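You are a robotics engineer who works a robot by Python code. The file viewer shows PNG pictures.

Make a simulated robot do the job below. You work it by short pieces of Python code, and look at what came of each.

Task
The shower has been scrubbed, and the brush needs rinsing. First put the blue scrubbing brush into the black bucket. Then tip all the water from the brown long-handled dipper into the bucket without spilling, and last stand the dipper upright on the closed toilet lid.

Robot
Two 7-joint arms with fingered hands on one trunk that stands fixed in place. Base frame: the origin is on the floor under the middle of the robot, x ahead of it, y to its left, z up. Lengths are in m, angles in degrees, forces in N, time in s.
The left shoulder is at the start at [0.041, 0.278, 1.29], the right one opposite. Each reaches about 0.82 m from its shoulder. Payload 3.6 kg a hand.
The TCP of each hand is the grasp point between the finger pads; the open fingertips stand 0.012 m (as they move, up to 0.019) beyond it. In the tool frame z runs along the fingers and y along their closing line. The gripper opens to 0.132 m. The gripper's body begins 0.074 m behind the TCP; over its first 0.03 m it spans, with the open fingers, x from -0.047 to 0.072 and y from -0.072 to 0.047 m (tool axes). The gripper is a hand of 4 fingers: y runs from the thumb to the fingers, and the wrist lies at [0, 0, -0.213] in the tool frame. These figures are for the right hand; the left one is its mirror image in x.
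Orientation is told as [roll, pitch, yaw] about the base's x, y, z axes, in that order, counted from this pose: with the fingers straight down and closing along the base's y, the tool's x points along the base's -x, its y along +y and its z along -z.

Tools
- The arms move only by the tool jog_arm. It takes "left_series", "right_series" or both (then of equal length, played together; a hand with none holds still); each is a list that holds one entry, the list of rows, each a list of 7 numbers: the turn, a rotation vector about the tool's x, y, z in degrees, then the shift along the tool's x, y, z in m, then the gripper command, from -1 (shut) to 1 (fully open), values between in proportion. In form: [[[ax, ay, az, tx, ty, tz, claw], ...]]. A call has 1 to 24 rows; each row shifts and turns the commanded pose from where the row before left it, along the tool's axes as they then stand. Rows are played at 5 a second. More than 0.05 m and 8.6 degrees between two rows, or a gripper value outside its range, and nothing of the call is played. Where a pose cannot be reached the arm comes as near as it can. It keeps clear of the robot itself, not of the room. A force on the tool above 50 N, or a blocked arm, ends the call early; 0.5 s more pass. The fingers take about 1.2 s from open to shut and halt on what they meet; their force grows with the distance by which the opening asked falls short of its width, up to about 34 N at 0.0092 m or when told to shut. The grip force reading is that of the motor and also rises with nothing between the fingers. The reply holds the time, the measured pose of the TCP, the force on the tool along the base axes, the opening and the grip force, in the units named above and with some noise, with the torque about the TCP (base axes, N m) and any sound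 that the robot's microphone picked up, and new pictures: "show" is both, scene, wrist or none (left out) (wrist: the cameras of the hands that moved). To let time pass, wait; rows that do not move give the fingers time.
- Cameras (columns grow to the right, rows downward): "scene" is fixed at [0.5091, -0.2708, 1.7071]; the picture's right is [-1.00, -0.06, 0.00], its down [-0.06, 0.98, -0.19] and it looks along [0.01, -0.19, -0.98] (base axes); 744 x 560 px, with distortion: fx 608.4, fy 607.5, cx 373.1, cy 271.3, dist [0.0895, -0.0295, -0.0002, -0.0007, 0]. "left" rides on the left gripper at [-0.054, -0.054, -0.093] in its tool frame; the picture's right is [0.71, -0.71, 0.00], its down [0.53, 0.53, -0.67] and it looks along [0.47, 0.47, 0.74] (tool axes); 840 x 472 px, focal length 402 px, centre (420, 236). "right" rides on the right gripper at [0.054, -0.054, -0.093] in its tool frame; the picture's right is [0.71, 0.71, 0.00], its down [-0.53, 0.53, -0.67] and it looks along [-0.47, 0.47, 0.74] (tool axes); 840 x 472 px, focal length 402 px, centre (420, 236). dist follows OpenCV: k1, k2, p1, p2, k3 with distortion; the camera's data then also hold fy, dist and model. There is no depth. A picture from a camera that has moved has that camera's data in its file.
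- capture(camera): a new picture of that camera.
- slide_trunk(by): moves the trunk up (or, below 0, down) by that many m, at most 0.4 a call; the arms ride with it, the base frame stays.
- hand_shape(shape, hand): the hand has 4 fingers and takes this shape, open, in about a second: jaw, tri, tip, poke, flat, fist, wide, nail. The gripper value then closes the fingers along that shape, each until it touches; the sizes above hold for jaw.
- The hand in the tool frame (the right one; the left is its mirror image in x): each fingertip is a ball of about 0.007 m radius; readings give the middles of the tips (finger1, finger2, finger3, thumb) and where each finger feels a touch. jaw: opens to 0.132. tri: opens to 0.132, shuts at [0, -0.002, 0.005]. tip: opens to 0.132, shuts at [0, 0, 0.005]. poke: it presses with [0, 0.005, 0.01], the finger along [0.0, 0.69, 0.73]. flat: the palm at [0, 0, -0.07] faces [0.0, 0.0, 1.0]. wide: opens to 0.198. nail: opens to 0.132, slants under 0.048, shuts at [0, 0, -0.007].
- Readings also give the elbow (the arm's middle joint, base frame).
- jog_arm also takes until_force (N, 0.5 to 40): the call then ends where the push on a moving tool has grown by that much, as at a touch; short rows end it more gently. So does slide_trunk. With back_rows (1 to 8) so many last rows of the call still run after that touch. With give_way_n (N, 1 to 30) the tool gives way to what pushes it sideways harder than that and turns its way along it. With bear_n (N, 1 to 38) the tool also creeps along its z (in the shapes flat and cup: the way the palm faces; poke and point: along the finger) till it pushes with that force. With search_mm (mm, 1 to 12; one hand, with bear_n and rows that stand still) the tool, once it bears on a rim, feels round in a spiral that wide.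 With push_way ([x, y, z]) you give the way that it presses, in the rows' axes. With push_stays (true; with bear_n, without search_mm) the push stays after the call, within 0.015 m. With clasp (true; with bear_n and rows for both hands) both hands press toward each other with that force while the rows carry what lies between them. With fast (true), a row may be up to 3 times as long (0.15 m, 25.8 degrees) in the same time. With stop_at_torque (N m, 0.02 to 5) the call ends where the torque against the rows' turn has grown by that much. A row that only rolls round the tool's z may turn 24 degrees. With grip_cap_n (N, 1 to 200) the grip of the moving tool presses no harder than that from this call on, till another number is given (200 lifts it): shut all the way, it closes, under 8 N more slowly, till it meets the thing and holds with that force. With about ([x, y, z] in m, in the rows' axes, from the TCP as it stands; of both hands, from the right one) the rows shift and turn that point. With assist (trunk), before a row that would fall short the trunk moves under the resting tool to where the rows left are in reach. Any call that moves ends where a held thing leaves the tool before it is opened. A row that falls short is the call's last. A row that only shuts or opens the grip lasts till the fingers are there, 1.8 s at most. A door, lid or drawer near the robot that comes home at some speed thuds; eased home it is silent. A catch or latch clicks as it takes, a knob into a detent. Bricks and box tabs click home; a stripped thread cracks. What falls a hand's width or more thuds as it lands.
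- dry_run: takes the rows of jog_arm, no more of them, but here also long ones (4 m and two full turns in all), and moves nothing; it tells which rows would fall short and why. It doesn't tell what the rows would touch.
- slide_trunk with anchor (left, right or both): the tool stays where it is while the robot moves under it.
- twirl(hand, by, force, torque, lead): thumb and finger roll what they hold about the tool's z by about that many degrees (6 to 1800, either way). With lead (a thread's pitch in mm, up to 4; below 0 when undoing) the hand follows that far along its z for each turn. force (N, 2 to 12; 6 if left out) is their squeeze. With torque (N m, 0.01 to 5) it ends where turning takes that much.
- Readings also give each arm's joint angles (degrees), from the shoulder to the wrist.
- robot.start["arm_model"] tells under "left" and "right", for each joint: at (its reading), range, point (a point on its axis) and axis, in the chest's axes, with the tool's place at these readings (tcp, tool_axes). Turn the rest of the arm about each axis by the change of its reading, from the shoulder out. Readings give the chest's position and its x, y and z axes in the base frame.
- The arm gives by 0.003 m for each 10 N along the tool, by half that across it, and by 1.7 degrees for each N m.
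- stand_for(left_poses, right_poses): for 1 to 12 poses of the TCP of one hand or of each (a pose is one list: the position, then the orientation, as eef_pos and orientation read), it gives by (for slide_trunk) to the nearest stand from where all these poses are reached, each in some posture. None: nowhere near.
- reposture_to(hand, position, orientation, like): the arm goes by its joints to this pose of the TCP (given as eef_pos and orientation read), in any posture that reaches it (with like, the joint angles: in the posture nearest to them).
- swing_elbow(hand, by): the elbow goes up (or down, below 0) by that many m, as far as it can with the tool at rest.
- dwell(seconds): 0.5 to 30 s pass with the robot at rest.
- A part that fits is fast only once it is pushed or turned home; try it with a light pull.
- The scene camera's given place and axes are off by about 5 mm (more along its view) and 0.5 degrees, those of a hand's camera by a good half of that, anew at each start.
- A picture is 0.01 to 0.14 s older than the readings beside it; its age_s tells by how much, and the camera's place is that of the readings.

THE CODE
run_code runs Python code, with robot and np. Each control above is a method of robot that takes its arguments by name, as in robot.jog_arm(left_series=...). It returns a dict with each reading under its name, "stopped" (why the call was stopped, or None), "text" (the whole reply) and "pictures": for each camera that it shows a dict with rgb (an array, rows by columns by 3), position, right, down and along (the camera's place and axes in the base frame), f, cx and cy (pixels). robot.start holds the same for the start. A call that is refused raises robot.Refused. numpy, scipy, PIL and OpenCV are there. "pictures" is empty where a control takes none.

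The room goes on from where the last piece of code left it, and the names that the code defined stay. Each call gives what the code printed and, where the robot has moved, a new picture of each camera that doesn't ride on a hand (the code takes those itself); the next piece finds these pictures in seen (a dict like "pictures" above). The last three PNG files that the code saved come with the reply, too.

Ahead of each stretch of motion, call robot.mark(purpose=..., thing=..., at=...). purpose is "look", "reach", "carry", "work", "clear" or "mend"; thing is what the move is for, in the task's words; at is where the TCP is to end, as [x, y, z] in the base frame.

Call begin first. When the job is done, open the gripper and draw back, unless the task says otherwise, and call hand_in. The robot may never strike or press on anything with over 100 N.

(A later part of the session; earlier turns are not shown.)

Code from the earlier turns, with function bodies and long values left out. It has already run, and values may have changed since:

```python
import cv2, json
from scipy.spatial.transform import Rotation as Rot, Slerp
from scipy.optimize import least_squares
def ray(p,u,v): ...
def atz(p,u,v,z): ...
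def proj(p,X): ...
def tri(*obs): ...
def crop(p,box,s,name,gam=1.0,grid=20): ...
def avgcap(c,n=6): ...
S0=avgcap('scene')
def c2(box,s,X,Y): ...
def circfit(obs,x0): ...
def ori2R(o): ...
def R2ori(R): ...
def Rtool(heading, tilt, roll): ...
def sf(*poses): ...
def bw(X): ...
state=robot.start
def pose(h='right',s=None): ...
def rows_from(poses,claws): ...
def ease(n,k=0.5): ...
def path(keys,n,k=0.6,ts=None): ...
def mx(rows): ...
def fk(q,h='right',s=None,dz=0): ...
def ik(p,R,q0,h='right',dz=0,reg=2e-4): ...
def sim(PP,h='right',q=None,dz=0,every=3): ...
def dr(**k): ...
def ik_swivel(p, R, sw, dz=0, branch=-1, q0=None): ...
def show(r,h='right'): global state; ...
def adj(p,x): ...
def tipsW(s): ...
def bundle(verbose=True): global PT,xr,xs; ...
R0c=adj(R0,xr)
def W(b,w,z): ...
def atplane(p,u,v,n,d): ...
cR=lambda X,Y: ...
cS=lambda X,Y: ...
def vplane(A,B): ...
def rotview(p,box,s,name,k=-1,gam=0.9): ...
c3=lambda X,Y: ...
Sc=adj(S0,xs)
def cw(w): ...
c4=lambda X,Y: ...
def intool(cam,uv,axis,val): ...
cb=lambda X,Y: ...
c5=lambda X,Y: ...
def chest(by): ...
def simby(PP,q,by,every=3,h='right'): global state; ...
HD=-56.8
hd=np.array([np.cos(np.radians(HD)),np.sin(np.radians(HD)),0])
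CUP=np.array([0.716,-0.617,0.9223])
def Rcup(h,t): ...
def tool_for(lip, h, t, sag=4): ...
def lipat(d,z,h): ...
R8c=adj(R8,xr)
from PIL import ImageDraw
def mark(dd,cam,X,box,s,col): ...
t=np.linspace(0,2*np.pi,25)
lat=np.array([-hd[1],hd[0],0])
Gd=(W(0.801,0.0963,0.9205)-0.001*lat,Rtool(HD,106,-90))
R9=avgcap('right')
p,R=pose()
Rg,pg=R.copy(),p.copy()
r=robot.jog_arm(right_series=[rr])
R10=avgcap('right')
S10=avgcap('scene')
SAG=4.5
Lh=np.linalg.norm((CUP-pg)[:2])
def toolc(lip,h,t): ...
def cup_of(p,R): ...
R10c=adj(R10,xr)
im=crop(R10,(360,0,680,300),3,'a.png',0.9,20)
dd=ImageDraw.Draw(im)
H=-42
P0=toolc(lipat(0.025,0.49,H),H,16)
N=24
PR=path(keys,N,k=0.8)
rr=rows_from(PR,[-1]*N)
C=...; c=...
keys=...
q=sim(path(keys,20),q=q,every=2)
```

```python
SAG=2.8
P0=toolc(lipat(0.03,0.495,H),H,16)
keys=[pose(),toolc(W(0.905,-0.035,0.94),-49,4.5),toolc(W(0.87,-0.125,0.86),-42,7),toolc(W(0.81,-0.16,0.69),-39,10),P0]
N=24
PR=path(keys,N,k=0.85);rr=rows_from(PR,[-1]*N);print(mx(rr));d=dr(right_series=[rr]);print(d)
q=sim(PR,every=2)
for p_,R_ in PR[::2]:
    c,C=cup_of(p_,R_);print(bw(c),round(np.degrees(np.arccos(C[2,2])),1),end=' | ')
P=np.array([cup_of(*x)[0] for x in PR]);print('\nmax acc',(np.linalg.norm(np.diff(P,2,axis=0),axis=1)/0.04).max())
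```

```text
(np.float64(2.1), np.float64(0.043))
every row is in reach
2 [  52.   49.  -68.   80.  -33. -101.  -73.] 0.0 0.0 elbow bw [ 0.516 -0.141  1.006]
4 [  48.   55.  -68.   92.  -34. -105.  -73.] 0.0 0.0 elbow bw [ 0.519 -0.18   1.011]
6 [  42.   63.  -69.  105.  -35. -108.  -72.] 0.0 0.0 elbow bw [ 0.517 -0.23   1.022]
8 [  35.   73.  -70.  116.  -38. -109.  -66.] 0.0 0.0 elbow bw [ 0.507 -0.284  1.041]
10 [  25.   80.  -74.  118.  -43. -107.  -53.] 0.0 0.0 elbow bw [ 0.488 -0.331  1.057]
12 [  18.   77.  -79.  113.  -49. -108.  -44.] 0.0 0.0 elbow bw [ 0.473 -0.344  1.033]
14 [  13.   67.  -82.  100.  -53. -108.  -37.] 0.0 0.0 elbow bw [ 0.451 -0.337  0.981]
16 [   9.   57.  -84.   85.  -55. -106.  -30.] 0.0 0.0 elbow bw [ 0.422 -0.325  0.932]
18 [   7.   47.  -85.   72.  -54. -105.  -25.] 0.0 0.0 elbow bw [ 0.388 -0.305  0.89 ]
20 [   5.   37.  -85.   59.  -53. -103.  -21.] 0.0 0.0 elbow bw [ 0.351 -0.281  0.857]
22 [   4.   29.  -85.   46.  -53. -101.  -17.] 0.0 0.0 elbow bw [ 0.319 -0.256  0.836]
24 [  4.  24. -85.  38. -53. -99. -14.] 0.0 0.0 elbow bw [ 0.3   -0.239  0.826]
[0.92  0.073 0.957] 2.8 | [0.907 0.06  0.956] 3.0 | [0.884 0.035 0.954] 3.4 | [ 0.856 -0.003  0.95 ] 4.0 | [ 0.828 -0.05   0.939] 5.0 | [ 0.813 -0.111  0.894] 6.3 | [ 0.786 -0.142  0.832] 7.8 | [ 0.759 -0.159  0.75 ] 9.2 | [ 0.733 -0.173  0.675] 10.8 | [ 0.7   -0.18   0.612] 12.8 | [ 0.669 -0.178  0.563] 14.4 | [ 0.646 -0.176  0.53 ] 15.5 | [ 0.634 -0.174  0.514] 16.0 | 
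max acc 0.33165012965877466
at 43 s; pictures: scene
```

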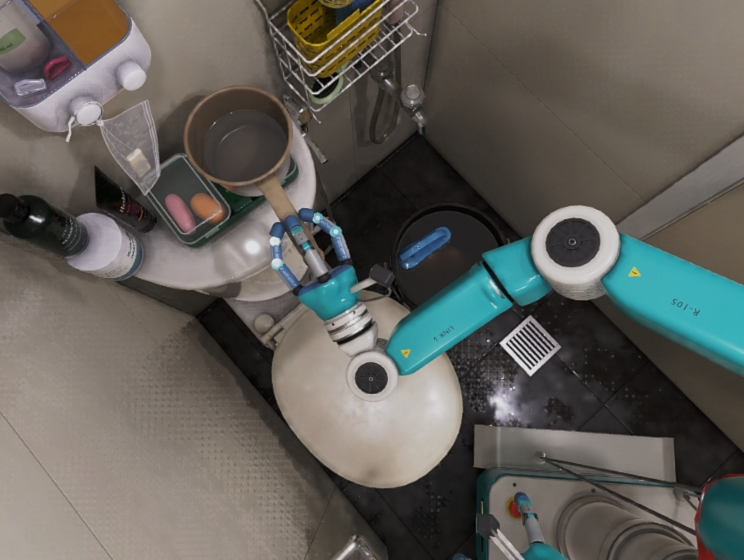

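```python
robot.mark(purpose='carry',thing='brown long-handled dipper',at=P0[0].round(3).tolist())
r=robot.jog_arm(right_series=[rr]);show(r)
R11=avgcap('right');S11=avgcap('scene');st11=dict(state);crop(R11,(0,0,840,472),1.5,'a.png',0.7,40)
im=crop(S11,(370,180,620,430),4,'b.png',0.7,20);dd=ImageDraw.Draw(im)
c,C=cup_of(*pose());mark(dd,Sc,c+0.0685*np.stack([np.cos(t),np.sin(t),0*t],-1)@C.T,(370,180),4,(0,255,0));im.save('b.png')
```

```text
t 48.8 stopped: None
  eef_pos [0.2223, -0.4776, 0.5502];  orientation [-92.8, -0.1, 47.4];  force [-0.8, 0.0, -3.3];  ft_torque [0.37, 0.36, 0.02];  width 0.0113;  finger_force 34.0;  joint angles [-0.6, 22.8, -70.1, 39.2, -66.6, -95.1, -17.3];
  elbows bw R [ 0.284 -0.249  0.827] L [0.108 0.393 1.15 ] chest [0.0085, -0.0005, 1.1217]
  > right_touch: [[0.0129, -0.0002, 0.004], [0.0, 0.0102, 0.0103], [-0.0114, 0.0005, 0.0038], [0.0004, -0.0045, 0.0031]]
  > right joints allow a turn about the tool's z of: [190.0, -160.0]
at 50 s; pictures: scene, a.png, b.png
```

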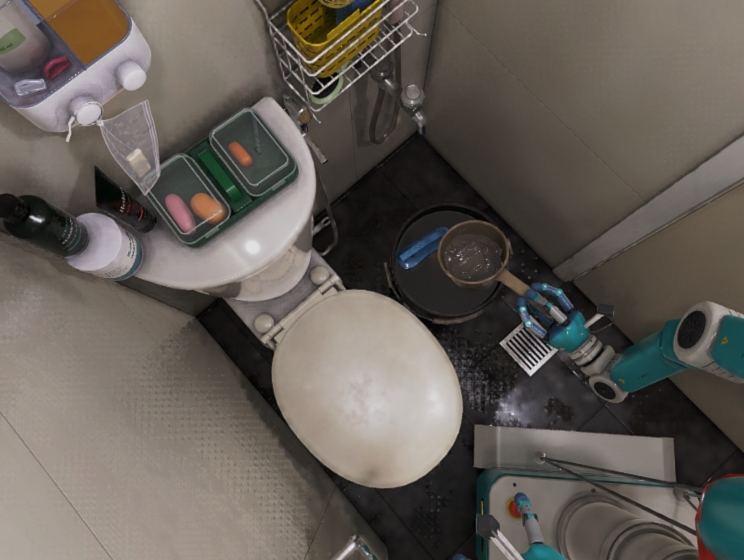

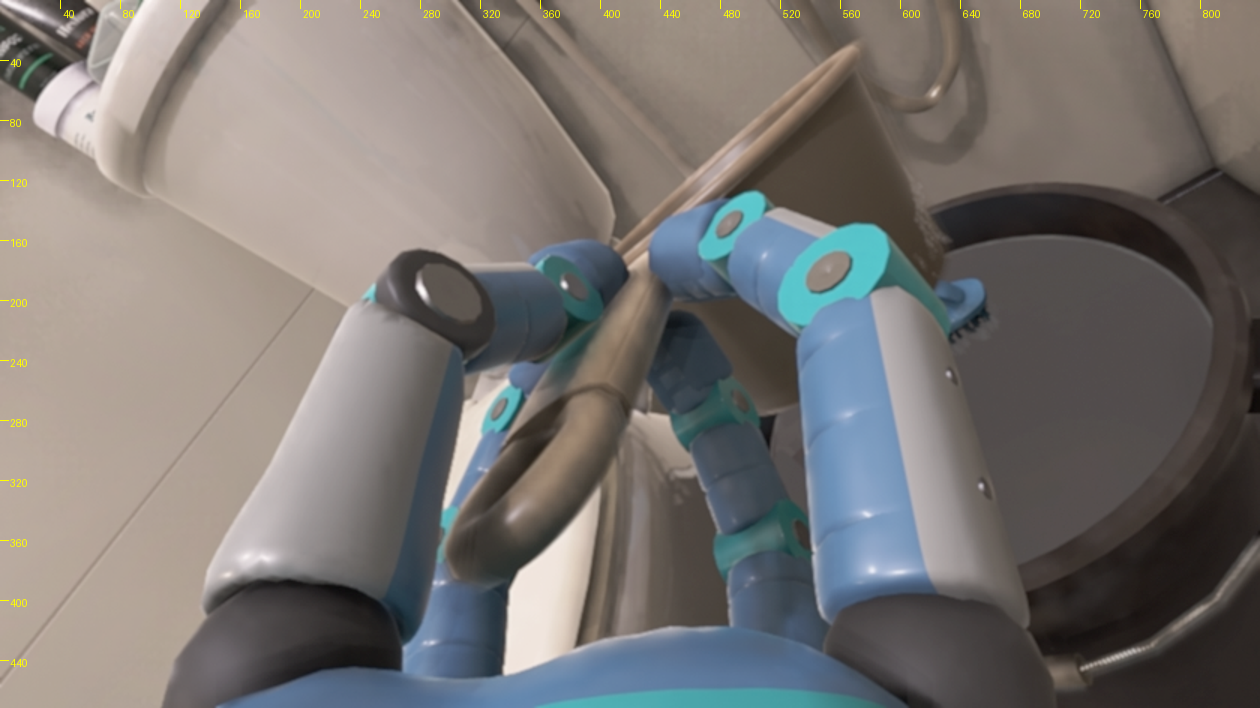

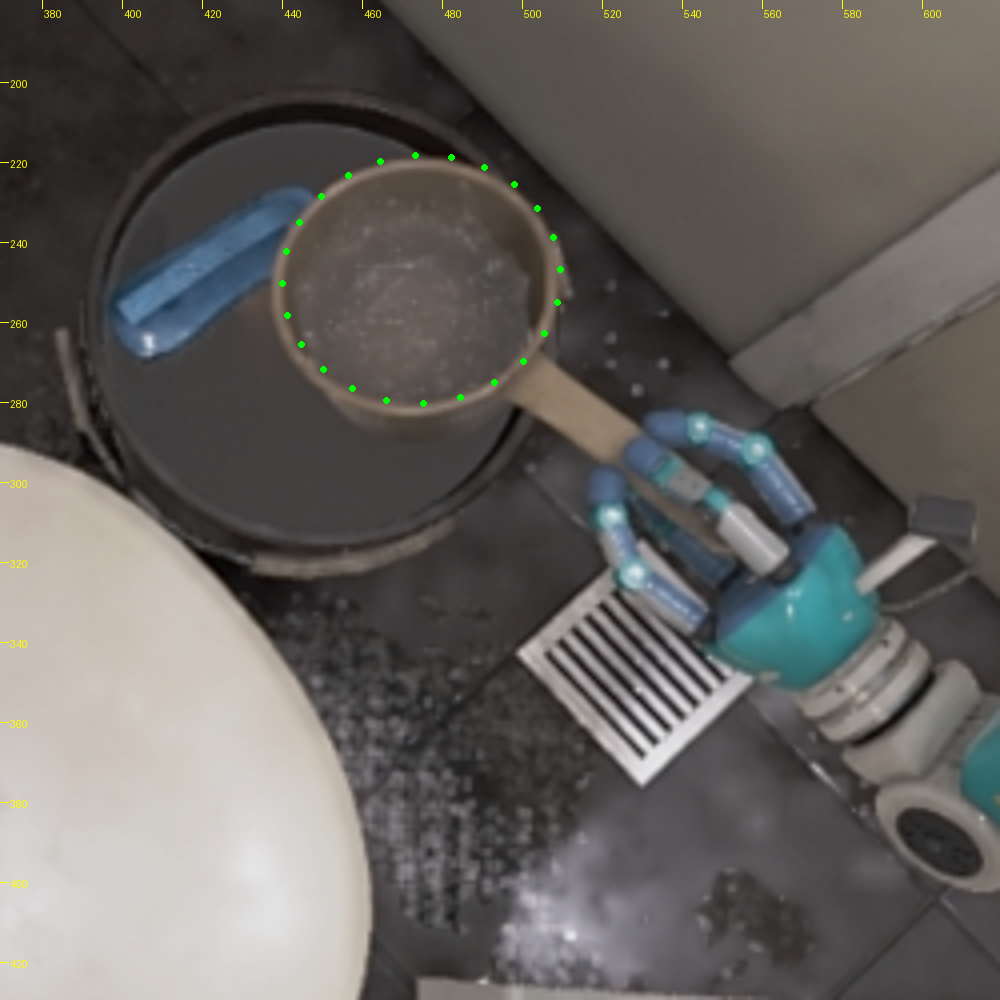

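```python
from scipy.interpolate import PchipInterpolator as PI
TT=[16,38,55,70,90,108]
fd=PI(TT,[0.03,0.002,-0.01,-0.017,-0.025,-0.035]);fz=PI(TT,[0.495,0.428,0.398,0.38,0.372,0.372])
def pourpose(tt): return toolc(lipat(float(fd(tt)),float(fz(tt)),H),H,tt)
ts=PI([0,2,6,22,24],[16,20,33,70,73])(np.arange(25))
PR=[pose()]+[pourpose(x) for x in ts[1:]]
rr=rows_from(PR,[-1]*24);print(mx(rr));d=dr(right_series=[rr]);print(d)
q=sim(PR,every=4);sim([pourpose(x) for x in np.linspace(73,108,8)],q=q,every=1)
if 'would fall short' not in d and 'REFUSED' not in d:
    robot.mark(purpose='work',thing='water from the dipper into the bucket',at=PR[-1][0].round(3).tolist())
    r=robot.jog_arm(right_series=[rr]);show(r)
    R12=avgcap('right',1);S12=avgcap('scene',1);crop(R12,(0,0,840,472),1.5,'a.png',0.7,40);crop(S12,(370,150,620,400),4,'b.png',0.7,20)
```

```text
(np.float64(3.5), np.float64(0.006))
every row is in reach
4 [ -3.  33. -70.  61. -62. -90. -27.] 0.0 0.0 elbow bw [ 0.31  -0.3    0.847]
8 [ -5.  43. -69.  79. -53. -82. -36.] 0.0 0.0 elbow bw [ 0.34  -0.335  0.878]
12 [ -4.  52. -67.  90. -42. -74. -42.] 0.0 0.0 elbow bw [ 0.37  -0.353  0.909]
16 [ -1.  59. -65.  96. -30. -66. -47.] 0.0 0.0 elbow bw [ 0.399 -0.361  0.939]
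20 [  2.  65. -64.  98. -17. -58. -52.] 0.0 0.0 elbow bw [ 0.423 -0.359  0.965]
24 [  7.  69. -65.  97.  -4. -50. -57.] 0.0 0.0 elbow bw [ 0.442 -0.354  0.986]
1 [ 11.  71. -67.  95.   6. -45. -63.] 0.0 0.0 elbow bw [ 0.456 -0.347  1.   ]
2 [ 16.  73. -70.  91.  19. -39. -71.] 0.0 0.0 elbow bw [ 0.469 -0.336  1.012]
3 [ 22.  73. -74.  86.  34. -34. -82.] 0.0 0.0 elbow bw [ 0.482 -0.322  1.021]
4 [ 27.  73. -78.  80.  53. -30. -98.] 0.0 0.0 elbow bw [ 0.491 -0.307  1.025]
5 [  29.   71.  -77.   71.   73.  -32. -119.] 0.0 0.0 elbow bw [ 0.495 -0.295  1.018]
6 [  30.   66.  -72.   60.   87.  -38. -138.] 0.0 0.0 elbow bw [ 0.494 -0.279  1.001]
7 [  31.   60.  -67.   44.   97.  -47. -154.] 0.0 0.0 elbow bw [ 0.493 -0.249  0.979]
t 58.9 stopped: None
  eef_pos [0.2906, -0.5394, 0.5848];  orientation [-36.1, 0.1, 48.4];  force [-0.9, -0.2, -1.7];  ft_torque [-0.01, 0.12, -0.01];  width 0.0119;  finger_force 33.8;  joint angles [7.0, 69.3, -65.9, 98.2, -5.2, -51.1, -56.5];
  elbows bw R [ 0.443 -0.354  0.987] L [0.109 0.393 1.151] chest [0.0084, -0.0003, 1.122]
  > right_touch: [[0.013, 0.0006, 0.0039], [0.0, 0.0082, 0.0064], [-0.0122, 0.0014, 0.0038], [-0.0001, -0.0043, 0.003]]
  > right joints allow a turn about the tool's z of: [320.0, -170.0]
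at 59 s; pictures: scene, a.png, b.png
```

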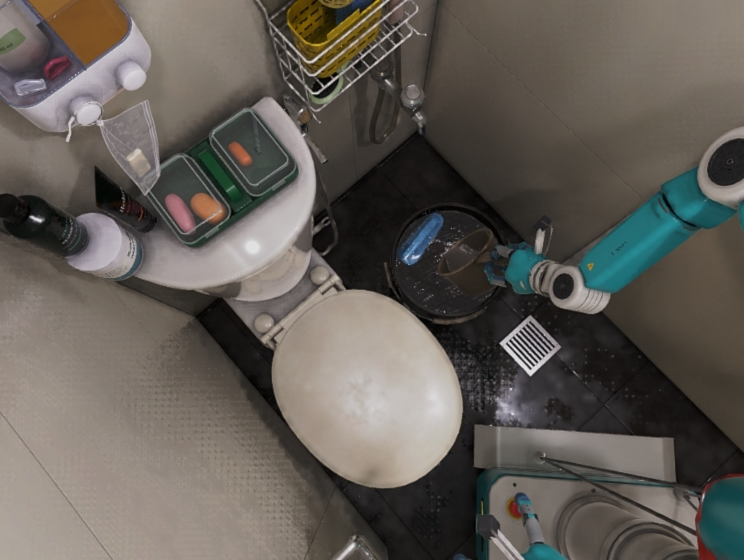

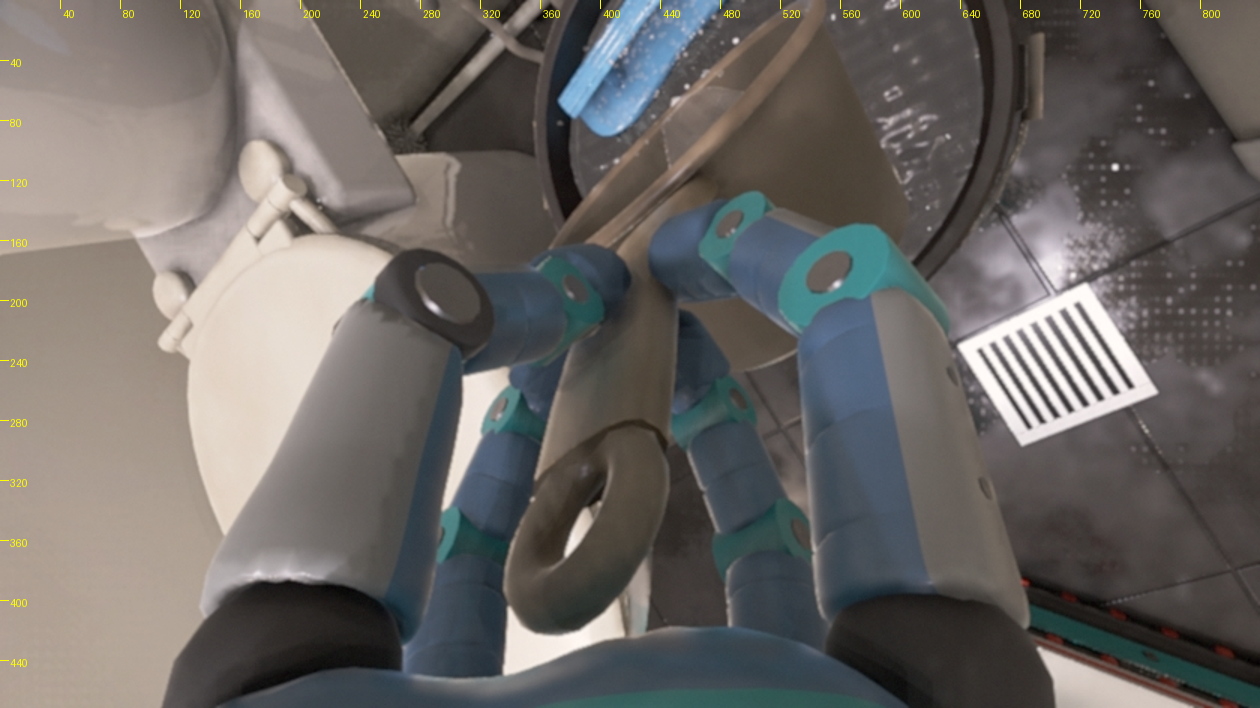

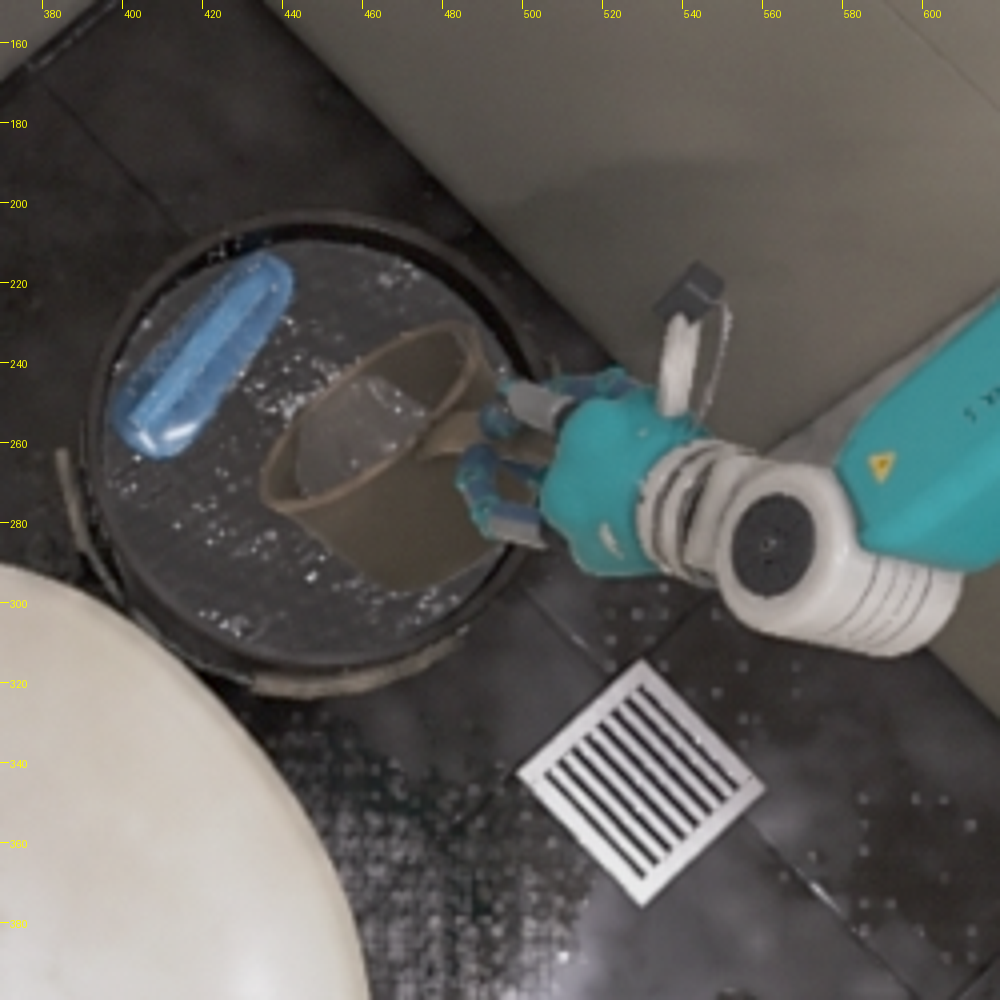

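```python
def cup_rel(p,R,rel,roll=0,yaw=0):
    # cup frame from the tool pose; rel = angle between hand axis and rim plane
    C=R@Rtool(0,90+rel,-90).T@Rot.from_euler('zx',[yaw,roll],degrees=True).as_matrix()
    piv=p+R@np.array([0,0.002,0.005]);return piv+C@np.array([Lh-0.005,0,0.003]),C
tt=np.linspace(0,2*np.pi,720);circ=np.stack([np.cos(tt),np.sin(tt),0*tt],-1)
def fitrel(cam,pts,p,R,x0=(12,0,0)):
    def f(x):
        c,C=cup_rel(p,R,*x);P=proj(cam,c+0.0685*circ@C.T)
        return np.r_[[np.linalg.norm(P-q,axis=1).min() for q in pts],x[1]*.3,x[2]*.3]
    s=least_squares(f,x0,diff_step=1e-2,x_scale=1);return s.x,s.fun.round(1)
c6=lambda X,Y:c2((0,0),1.5,X,Y)
pts=np.array([c6(*q) for q in [(553,243),(600,190),(660,125),(730,55),(790,5),(818,15),(780,75),(720,140),(660,195),(615,235)]])
R12c=adj(R12,xr);x,res=fitrel(R12c,pts,*pose(),x0=(12,.1,.1));print(x,res)
c,C=cup_rel(*pose(),*x);print('tilt',np.degrees(np.arccos(C[2,2])),'lip',c+0.0685*C[:,0])
Rn=avgcap('right',2);im=crop(Rn,(280,0,700,440),2.4,'a.png',0.7,20);dd=ImageDraw.Draw(im);mark(dd,R12c,c+0.0685*circ[::30]@C.T,(280,0),2.4,(0,255,0));im.save('a.png')
def toolr(lip,h,t,rel):
    R=Rtool(h,90+rel-t,-90);c,C=cup_rel(np.zeros(3),R,rel);return lip-(c+0.0685*C[:,0]),R
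q0=np.array(state['right_joint angles'])
for rel in(10,5):
    end=toolr(lipat(-0.05,0.385,H),H,108,rel)
    PR=path([pose(),toolr(lipat(-0.025,0.378,H),H,88,rel),end],12);print(rel,dr(right_series=[rows_from(PR,[-1]*12)]));sim(PR,every=4)
```

```text
[11.55955064  0.65935015 -0.38892828] [ 3.4  0.4  0.4  2.3  3.3  1.9  3.4  4.4  3.9  5.1  0.2 -0.1]
tilt 65.46005761963256 lip [ 0.35699955 -0.60073578  0.3917396 ]
10 every row is in reach
4 [ 17.  74. -72.  93.  22. -39. -72.] 0.0 0.0 elbow bw [ 0.472 -0.337  1.021]
8 [  30.   72.  -76.   71.   84.  -37. -128.] 0.0 0.0 elbow bw [ 0.496 -0.297  1.024]
12 [  34.   58.  -68.   38.  104.  -58. -161.] 0.0 0.0 elbow bw [ 0.497 -0.235  0.98 ]
5 every row is in reach
4 [ 18.  75. -72.  94.  24. -38. -74.] 0.0 0.0 elbow bw [ 0.474 -0.336  1.024]
8 [  29.   71.  -73.   69.   89.  -41. -135.] 0.0 0.0 elbow bw [ 0.495 -0.294  1.019]
12 [  36.   49.  -54.   20.   95.  -68. -171.] 0.001 0.3 elbow bw [ 0.491 -0.191  0.958]
at 64 s; pictures: scene, a.png
```

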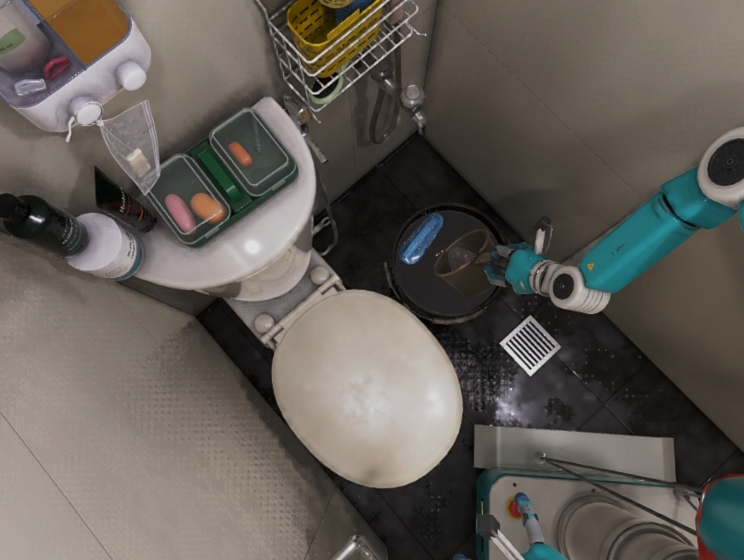

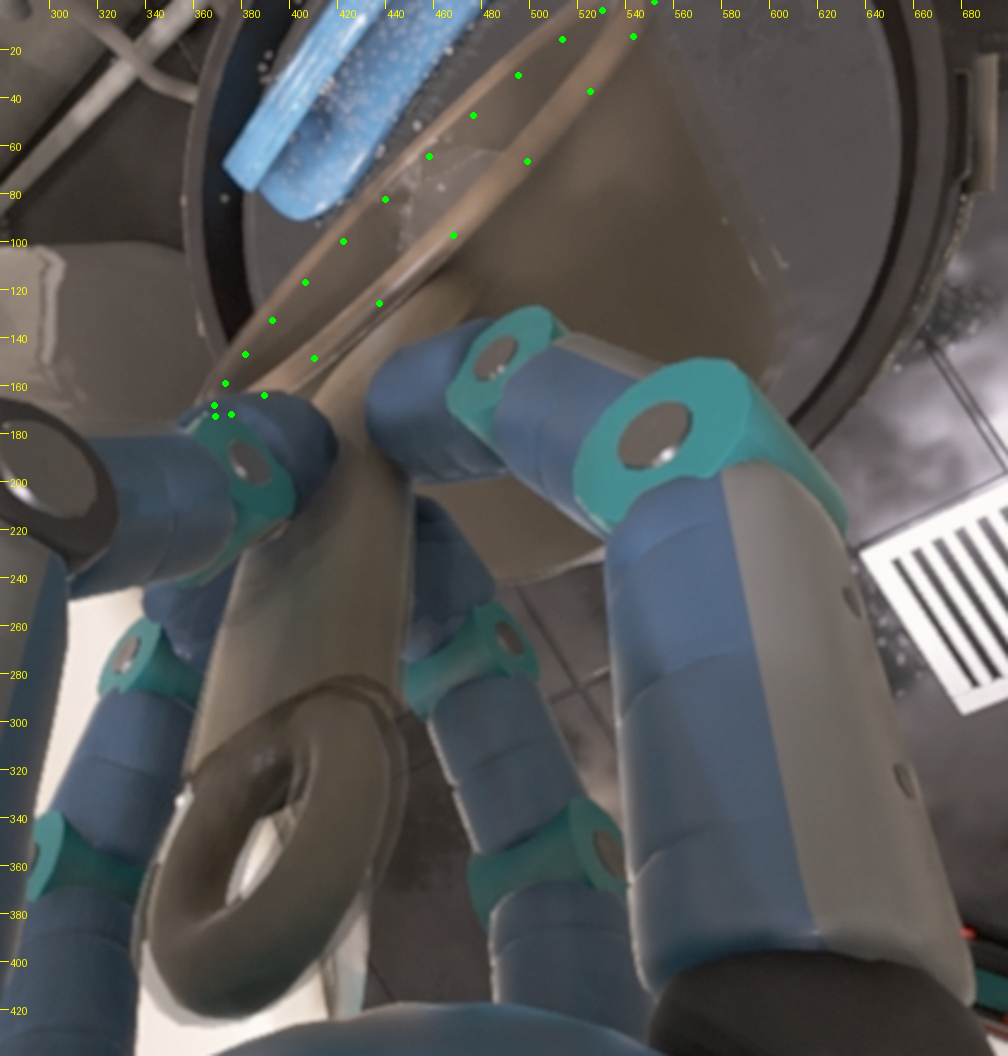

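```python
end=toolr(lipat(-0.05,0.385,H),H,108,8)
PR=path([pose(),toolr(lipat(-0.022,0.378,H),H,86,9),end],15,k=0.4)
rr=rows_from(PR,[-1]*15)+[[0,0,0,0,0,0,-1]]*8;print(mx(rr));d=dr(right_series=[rr]);print(d);sim(PR,every=5)
if 'would fall short' not in d and 'REFUSED' not in d:
    robot.mark(purpose='work',thing='water from the dipper into the bucket',at=PR[-1][0].round(3).tolist())
    r=robot.jog_arm(right_series=[rr]);show(r)
    R13=avgcap('right',1);S13=avgcap('scene',1);crop(R13,(0,0,840,472),1.5,'a.png',0.7,40);crop(S13,(350,150,600,400),4,'b.png',0.7,20)
```

```text
(np.float64(3.8), np.float64(0.008))
every row is in reach
5 [ 19.  75. -73.  93.  25. -37. -74.] 0.0 0.0 elbow bw [ 0.475 -0.335  1.024]
10 [  30.   72.  -77.   71.   85.  -37. -129.] 0.0 0.0 elbow bw [ 0.497 -0.295  1.025]
15 [  36.   56.  -68.   32.  106.  -61. -165.] 0.0 0.0 elbow bw [ 0.497 -0.22   0.974]
t 72.6 stopped: None
  eef_pos [0.3616, -0.6067, 0.5854];  orientation [10.0, 0.0, 47.8];  force [-0.2, 0.1, -0.5];  ft_torque [-0.01, -0.05, -0.03];  width 0.0123;  finger_force 33.7;  joint angles [37.6, 55.6, -75.5, 31.3, 112.6, -58.8, -166.2];
  elbows bw R [ 0.497 -0.217  0.978] L [0.109 0.393 1.151] chest [0.0086, -0.0002, 1.122]
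  > right_touch: [[0.0134, -0.0002, 0.0041], [0.0004, 0.008, 0.0055], [-0.0127, -0.0006, 0.0039], [-0.0002, -0.0038, 0.0037]]
  > right joints allow a turn about the tool's z of: [350.0, 0.0]
at 73 s; pictures: scene, a.png, b.png
```

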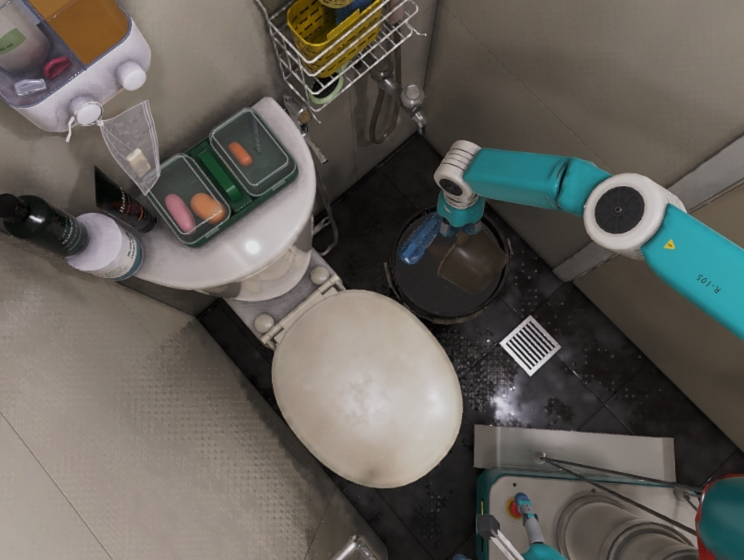

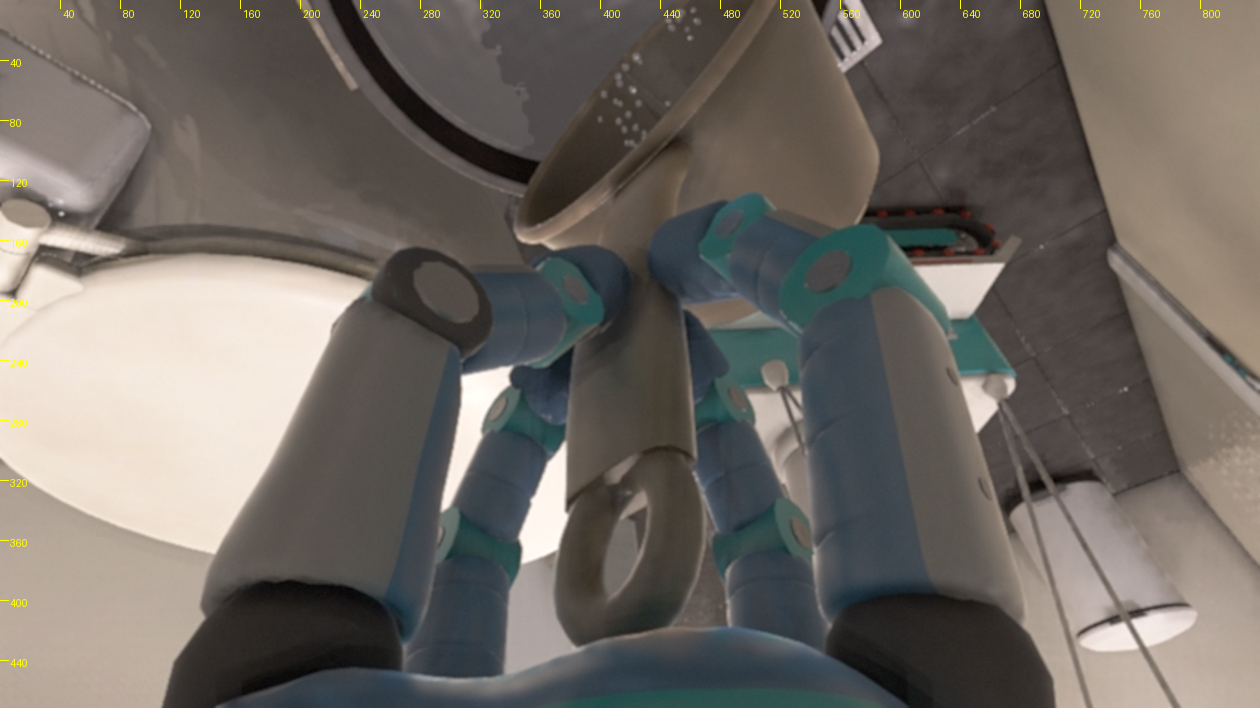

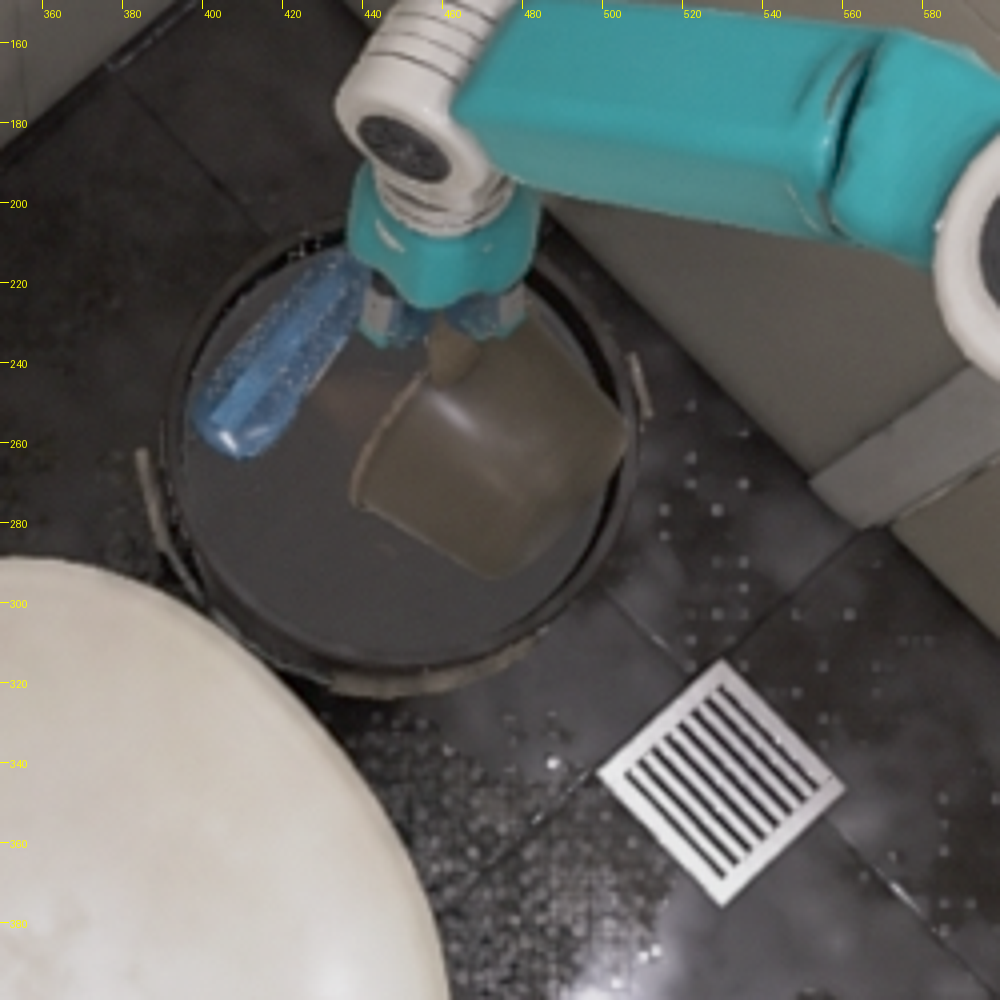

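```python
R13=avgcap('right',3);R13c=adj(R13,xr)
pts=np.array([c6(*q) for q in [(523,228),(530,185),(580,115),(630,50),(670,5),(770,10),(720,80),(660,150),(600,205),(550,238)]])
x,res=fitrel(R13c,pts,*pose(),x0=(3,.1,.1));print(x,res)
c,C=cup_rel(*pose(),*x);print('tilt',np.degrees(np.arccos(C[2,2])),'lip',c+0.0685*C[:,0])
im=crop(R13,(300,0,640,260),3,'a.png',0.7,20);dd=ImageDraw.Draw(im);mark(dd,R13c,c+0.0685*circ[::30]@C.T,(300,0),3,(0,255,0));mark(dd,R13c,c+(0.052*circ[::30]+[0,0,-0.084])@C.T,(300,0),3,(255,0,0));im.save('a.png')
# lid outline
g=cv2.cvtColor(S0['rgb'],cv2.COLOR_RGB2GRAY)
cl=lambda X,Y:c2((250,260),4,X,Y)
lidS=np.array([cl(*q) for q in [(420,117),(520,132),(620,187),(720,278),(795,390),(840,500),(851,590),(835,700),(770,800),(660,885),(540,912),(420,892),(300,820),(180,695),(110,575),(87,460),(105,350),(170,245),(270,160),(350,126)]])
from scipy.interpolate import splprep,splev
tck,_=splprep(np.r_[lidS,lidS[:1]].T,s=0,per=1);lidSd=np.array(splev(np.linspace(0,1,600),tck)).T
cr0=lambda X,Y:c2((280,0),4,X,Y)
L0p=np.array([cr0(*q) for q in [(540,764),(400,743),(260,690),(760,725),(900,620),(965,510),(983,380),(930,225),(800,120),(620,72),(400,80),(230,150)]])
L13=np.array([c6(*q) for q in [(200,253),(110,268),(300,262),(50,300),(5,465),(80,515),(200,550),(545,557)]])
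for z in(0.40,0.41,0.42,0.43,0.44,0.45):
    X=np.array([atz(Sc,*q,z) for q in lidSd]);out=[]
    for cam,pp in((R0c,L0p),(R13c,L13)):
        P=proj(cam,X).astype(np.float32);out.append(np.round([cv2.pointPolygonTest(P,tuple(map(float,q)),True) for q in pp]).astype(int).tolist())
    print(z,X.mean(0).round(3),out)
print('rod anchor',tri((Sc,541,457),(R13c,516,250)))
crop(R13,(0,100,420,400),3,'b.png',2.5,20)
```

```text
[2.32183663 0.42751735 0.28117232] [1.6 2.5 0.8 3.4 5.4 2.2 3.1 4.9 5.2 5.2 0.1 0.1]
tilt 102.32148823581404 lip [ 0.32948355 -0.57623186  0.37710698]
0.4 [ 0.525 -0.29   0.4  ] [[-4, -2, -2, -4, -1, -1, 0, 1, 2, 3, 4, 4], [14, 18, 13, 21, -19, -20, -15, -14]]
0.41 [ 0.525 -0.29   0.41 ] [[-2, 0, -1, -2, 0, 0, 0, -1, 0, 1, 2, 2], [4, 8, 3, 15, -10, -12, -8, -8]]
0.42 [ 0.524 -0.29   0.42 ] [[0, 2, 1, 1, 2, 1, 0, -2, -3, -1, 0, 1], [-7, -2, -8, 7, -1, -3, 0, -2]]
0.43 [ 0.524 -0.29   0.43 ] [[2, 5, 3, 3, 3, 2, 0, -3, -5, -4, -3, -1], [-18, -12, -19, -2, 8, 6, 7, 3]]
0.44 [ 0.524 -0.289  0.44 ] [[4, 7, 5, 5, 5, 2, 0, -5, -7, -6, -5, -3], [-29, -23, -30, -11, 18, 15, 16, 9]]
0.45 [ 0.524 -0.289  0.45 ] [[7, 9, 7, 7, 7, 3, 0, -6, -9, -9, -8, -6], [-41, -35, -42, -21, 28, 25, 24, 15]]
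rod anchor (array([ 0.12435337, -0.15913462,  0.24719309]), [0.0007, 0.0007])
at 73 s; pictures: a.png, b.png
```

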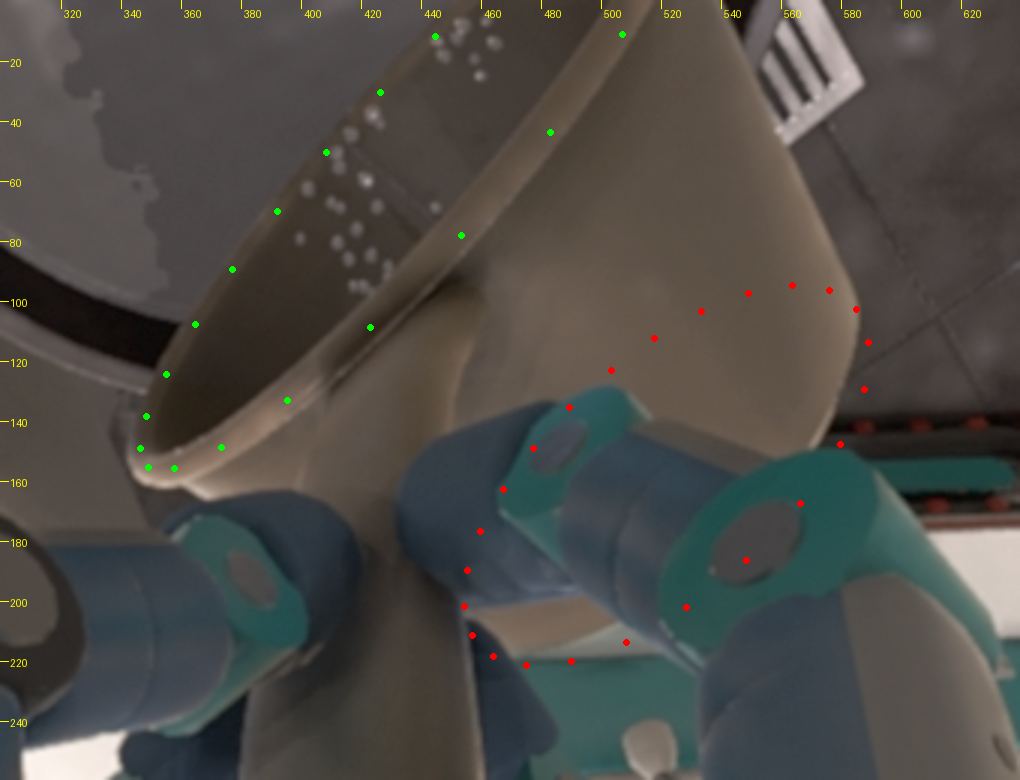

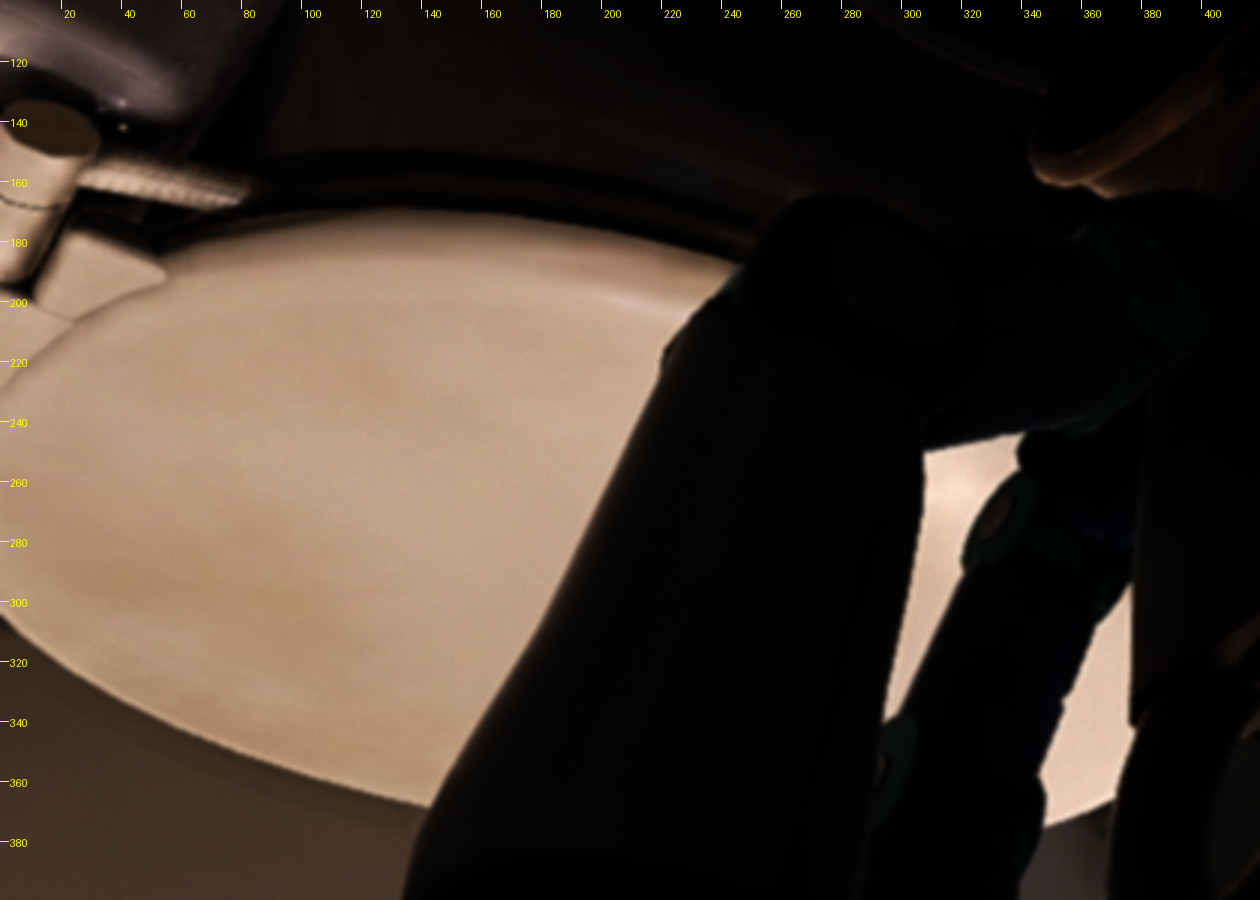

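```python
REL=3.0
def toolcc(cc,h,t,rel=None):
    rel=REL if rel is None else rel
    R=Rtool(h,90+rel-t,-90);c,C=cup_rel(np.zeros(3),R,rel);return np.array(cc)-c,R
HL=-2
A1=toolcc([0.527,-0.292,0.665],HL,0)
keys=[pose(),toolcc([0.375,-0.575,0.50],-38,68),toolcc([0.47,-0.48,0.605],-24,30),A1]
N=22
PR=path(keys,N,k=0.6);rr=rows_from(PR,[-1]*N);print(mx(rr));d=dr(right_series=[rr]);print(d)
q=sim(PR,every=2)
for p_,R_ in PR[::2]:
    c,C=cup_rel(p_,R_,REL);lo=min((c+0.07*circ@C.T)[:,2].min(),(c+(0.052*circ+[0,0,-0.084])@C.T)[:,2].min());print(bw(c),round(lo,3),end=' | ')
print();dz=np.linspace(0,-0.13,4)
q=simby([(A1[0]+[0,0,z],A1[1]) for z in dz],q,-0.15+dz[1:],1)
q=simby([A1,(A1[0]+[0,0,-0.16],A1[1])],q,-0.28,1)
```

```text
(np.float64(6.9), np.float64(0.022))
every row is in reach
2 [  35.   66.  -78.   53.  106.  -48. -153.] 0.0 0.0 elbow bw [ 0.504 -0.26   1.01 ]
4 [  35.   74.  -83.   73.   90.  -36. -132.] 0.0 0.0 elbow bw [ 0.505 -0.29   1.043]
6 [ 29.  79. -79.  89.  55. -33. -99.] 0.0 0.0 elbow bw [ 0.495 -0.318  1.057]
8 [ 19.  79. -69. 102.  22. -43. -75.] 0.0 0.0 elbow bw [ 0.479 -0.341  1.047]
10 [ 12.  76. -65. 110.  -2. -54. -64.] 0.0 0.0 elbow bw [ 0.464 -0.352  1.027]
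12 [  9.  70. -65. 114. -21. -65. -60.] 0.0 0.0 elbow bw [ 0.449 -0.351  0.994]
14 [  8.  62. -68. 111. -40. -73. -60.] 0.0 0.0 elbow bw [ 0.431 -0.337  0.953]
16 [  8.  55. -72. 105. -56. -74. -55.] 0.0 0.0 elbow bw [ 0.417 -0.322  0.925]
18 [  9.  49. -75.  97. -68. -76. -51.] 0.0 0.0 elbow bw [ 0.406 -0.3    0.9  ]
20 [ 11.  44. -78.  89. -77. -77. -48.] 0.0 0.0 elbow bw [ 0.396 -0.276  0.882]
22 [ 13.  39. -80.  82. -82. -79. -45.] 0.0 0.0 elbow bw [ 0.388 -0.257  0.869]
[ 0.653 -0.175  0.444] 0.376 | [ 0.655 -0.174  0.45 ] 0.381 | [ 0.659 -0.169  0.461] 0.391 | [ 0.664 -0.159  0.478] 0.409 | [ 0.672 -0.139  0.502] 0.421 | [ 0.678 -0.101  0.536] 0.445 | [ 0.679 -0.053  0.575] 0.477 | [ 0.67  -0.003  0.607] 0.508 | [0.648 0.053 0.629] 0.532 | [0.622 0.102 0.647] 0.554 | [0.598 0.14  0.659] 0.571 | [0.579 0.166 0.665] 0.581 | 
  1 [ 13.  39. -79.  82. -83. -79. -45.] 0.0 0.0 elbow [ 0.388 -0.254  0.827] wrist [ 0.17 -0.28  0.61]
  2 [ 14.  40. -79.  83. -83. -80. -45.] 0.0 0.0 elbow [ 0.391 -0.254  0.783] wrist [ 0.17 -0.28  0.57]
  3 [ 15.  40. -79.  83. -84. -80. -45.] 0.0 0.0 elbow [ 0.394 -0.253  0.74 ] wrist [ 0.17 -0.28  0.52]
  1 [ 15.  35. -79.  73. -85. -80. -40.] 0.0 0.0 elbow [ 0.38  -0.236  0.726] wrist [ 0.17 -0.28  0.49]
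at 73 s; pictures: scene
```

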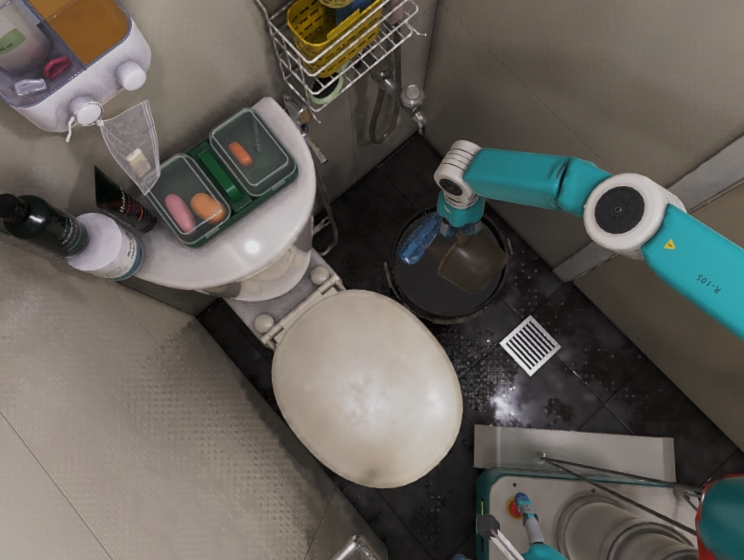

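```python
robot.mark(purpose='carry',thing='brown long-handled dipper',at=(A1[0]-[0,0,0.15]).round(3).tolist())
r=robot.jog_arm(right_series=[rr]);show(r)
R14=avgcap('right',3);S14=avgcap('scene',4);R14c=adj(R14,xr)
c,C=cup_rel(*pose(),REL)
im=crop(R14,(0,0,840,472),1.8,'a.png',0.8,40);dd=ImageDraw.Draw(im);mark(dd,R14c,c+0.0685*circ[::30]@C.T,(0,0),1.8,(0,255,0));mark(dd,R14c,c+(0.052*circ[::30]+[0,0,-0.084])@C.T,(0,0),1.8,(255,0,0));im.save('a.png')
crop(S14,(280,190,560,450),4,'b.png',0.7,20)
```

```text
t 77.7 stopped: None
  eef_pos [0.3812, -0.2851, 0.6643];  orientation [-92.8, 0.0, 88.2];  force [0.4, 0.2, -0.9];  ft_torque [0.01, 0.14, 0.0];  width 0.0123;  finger_force 33.5;  joint angles [17.4, 40.0, -87.7, 83.1, -77.2, -84.1, -44.6];
  elbows bw R [ 0.403 -0.241  0.877] L [0.109 0.393 1.151] chest [0.0078, -0.0001, 1.1242]
  > right_touch: [[0.0142, 0.0003, 0.0034], [0.0003, 0.0072, 0.0056], [-0.0117, 0.0002, 0.0043], [-0.0005, -0.0038, 0.0038]]
  > right joints allow a turn about the tool's z of: [210.0, -130.0]
at 78 s; pictures: scene, a.png, b.png
```

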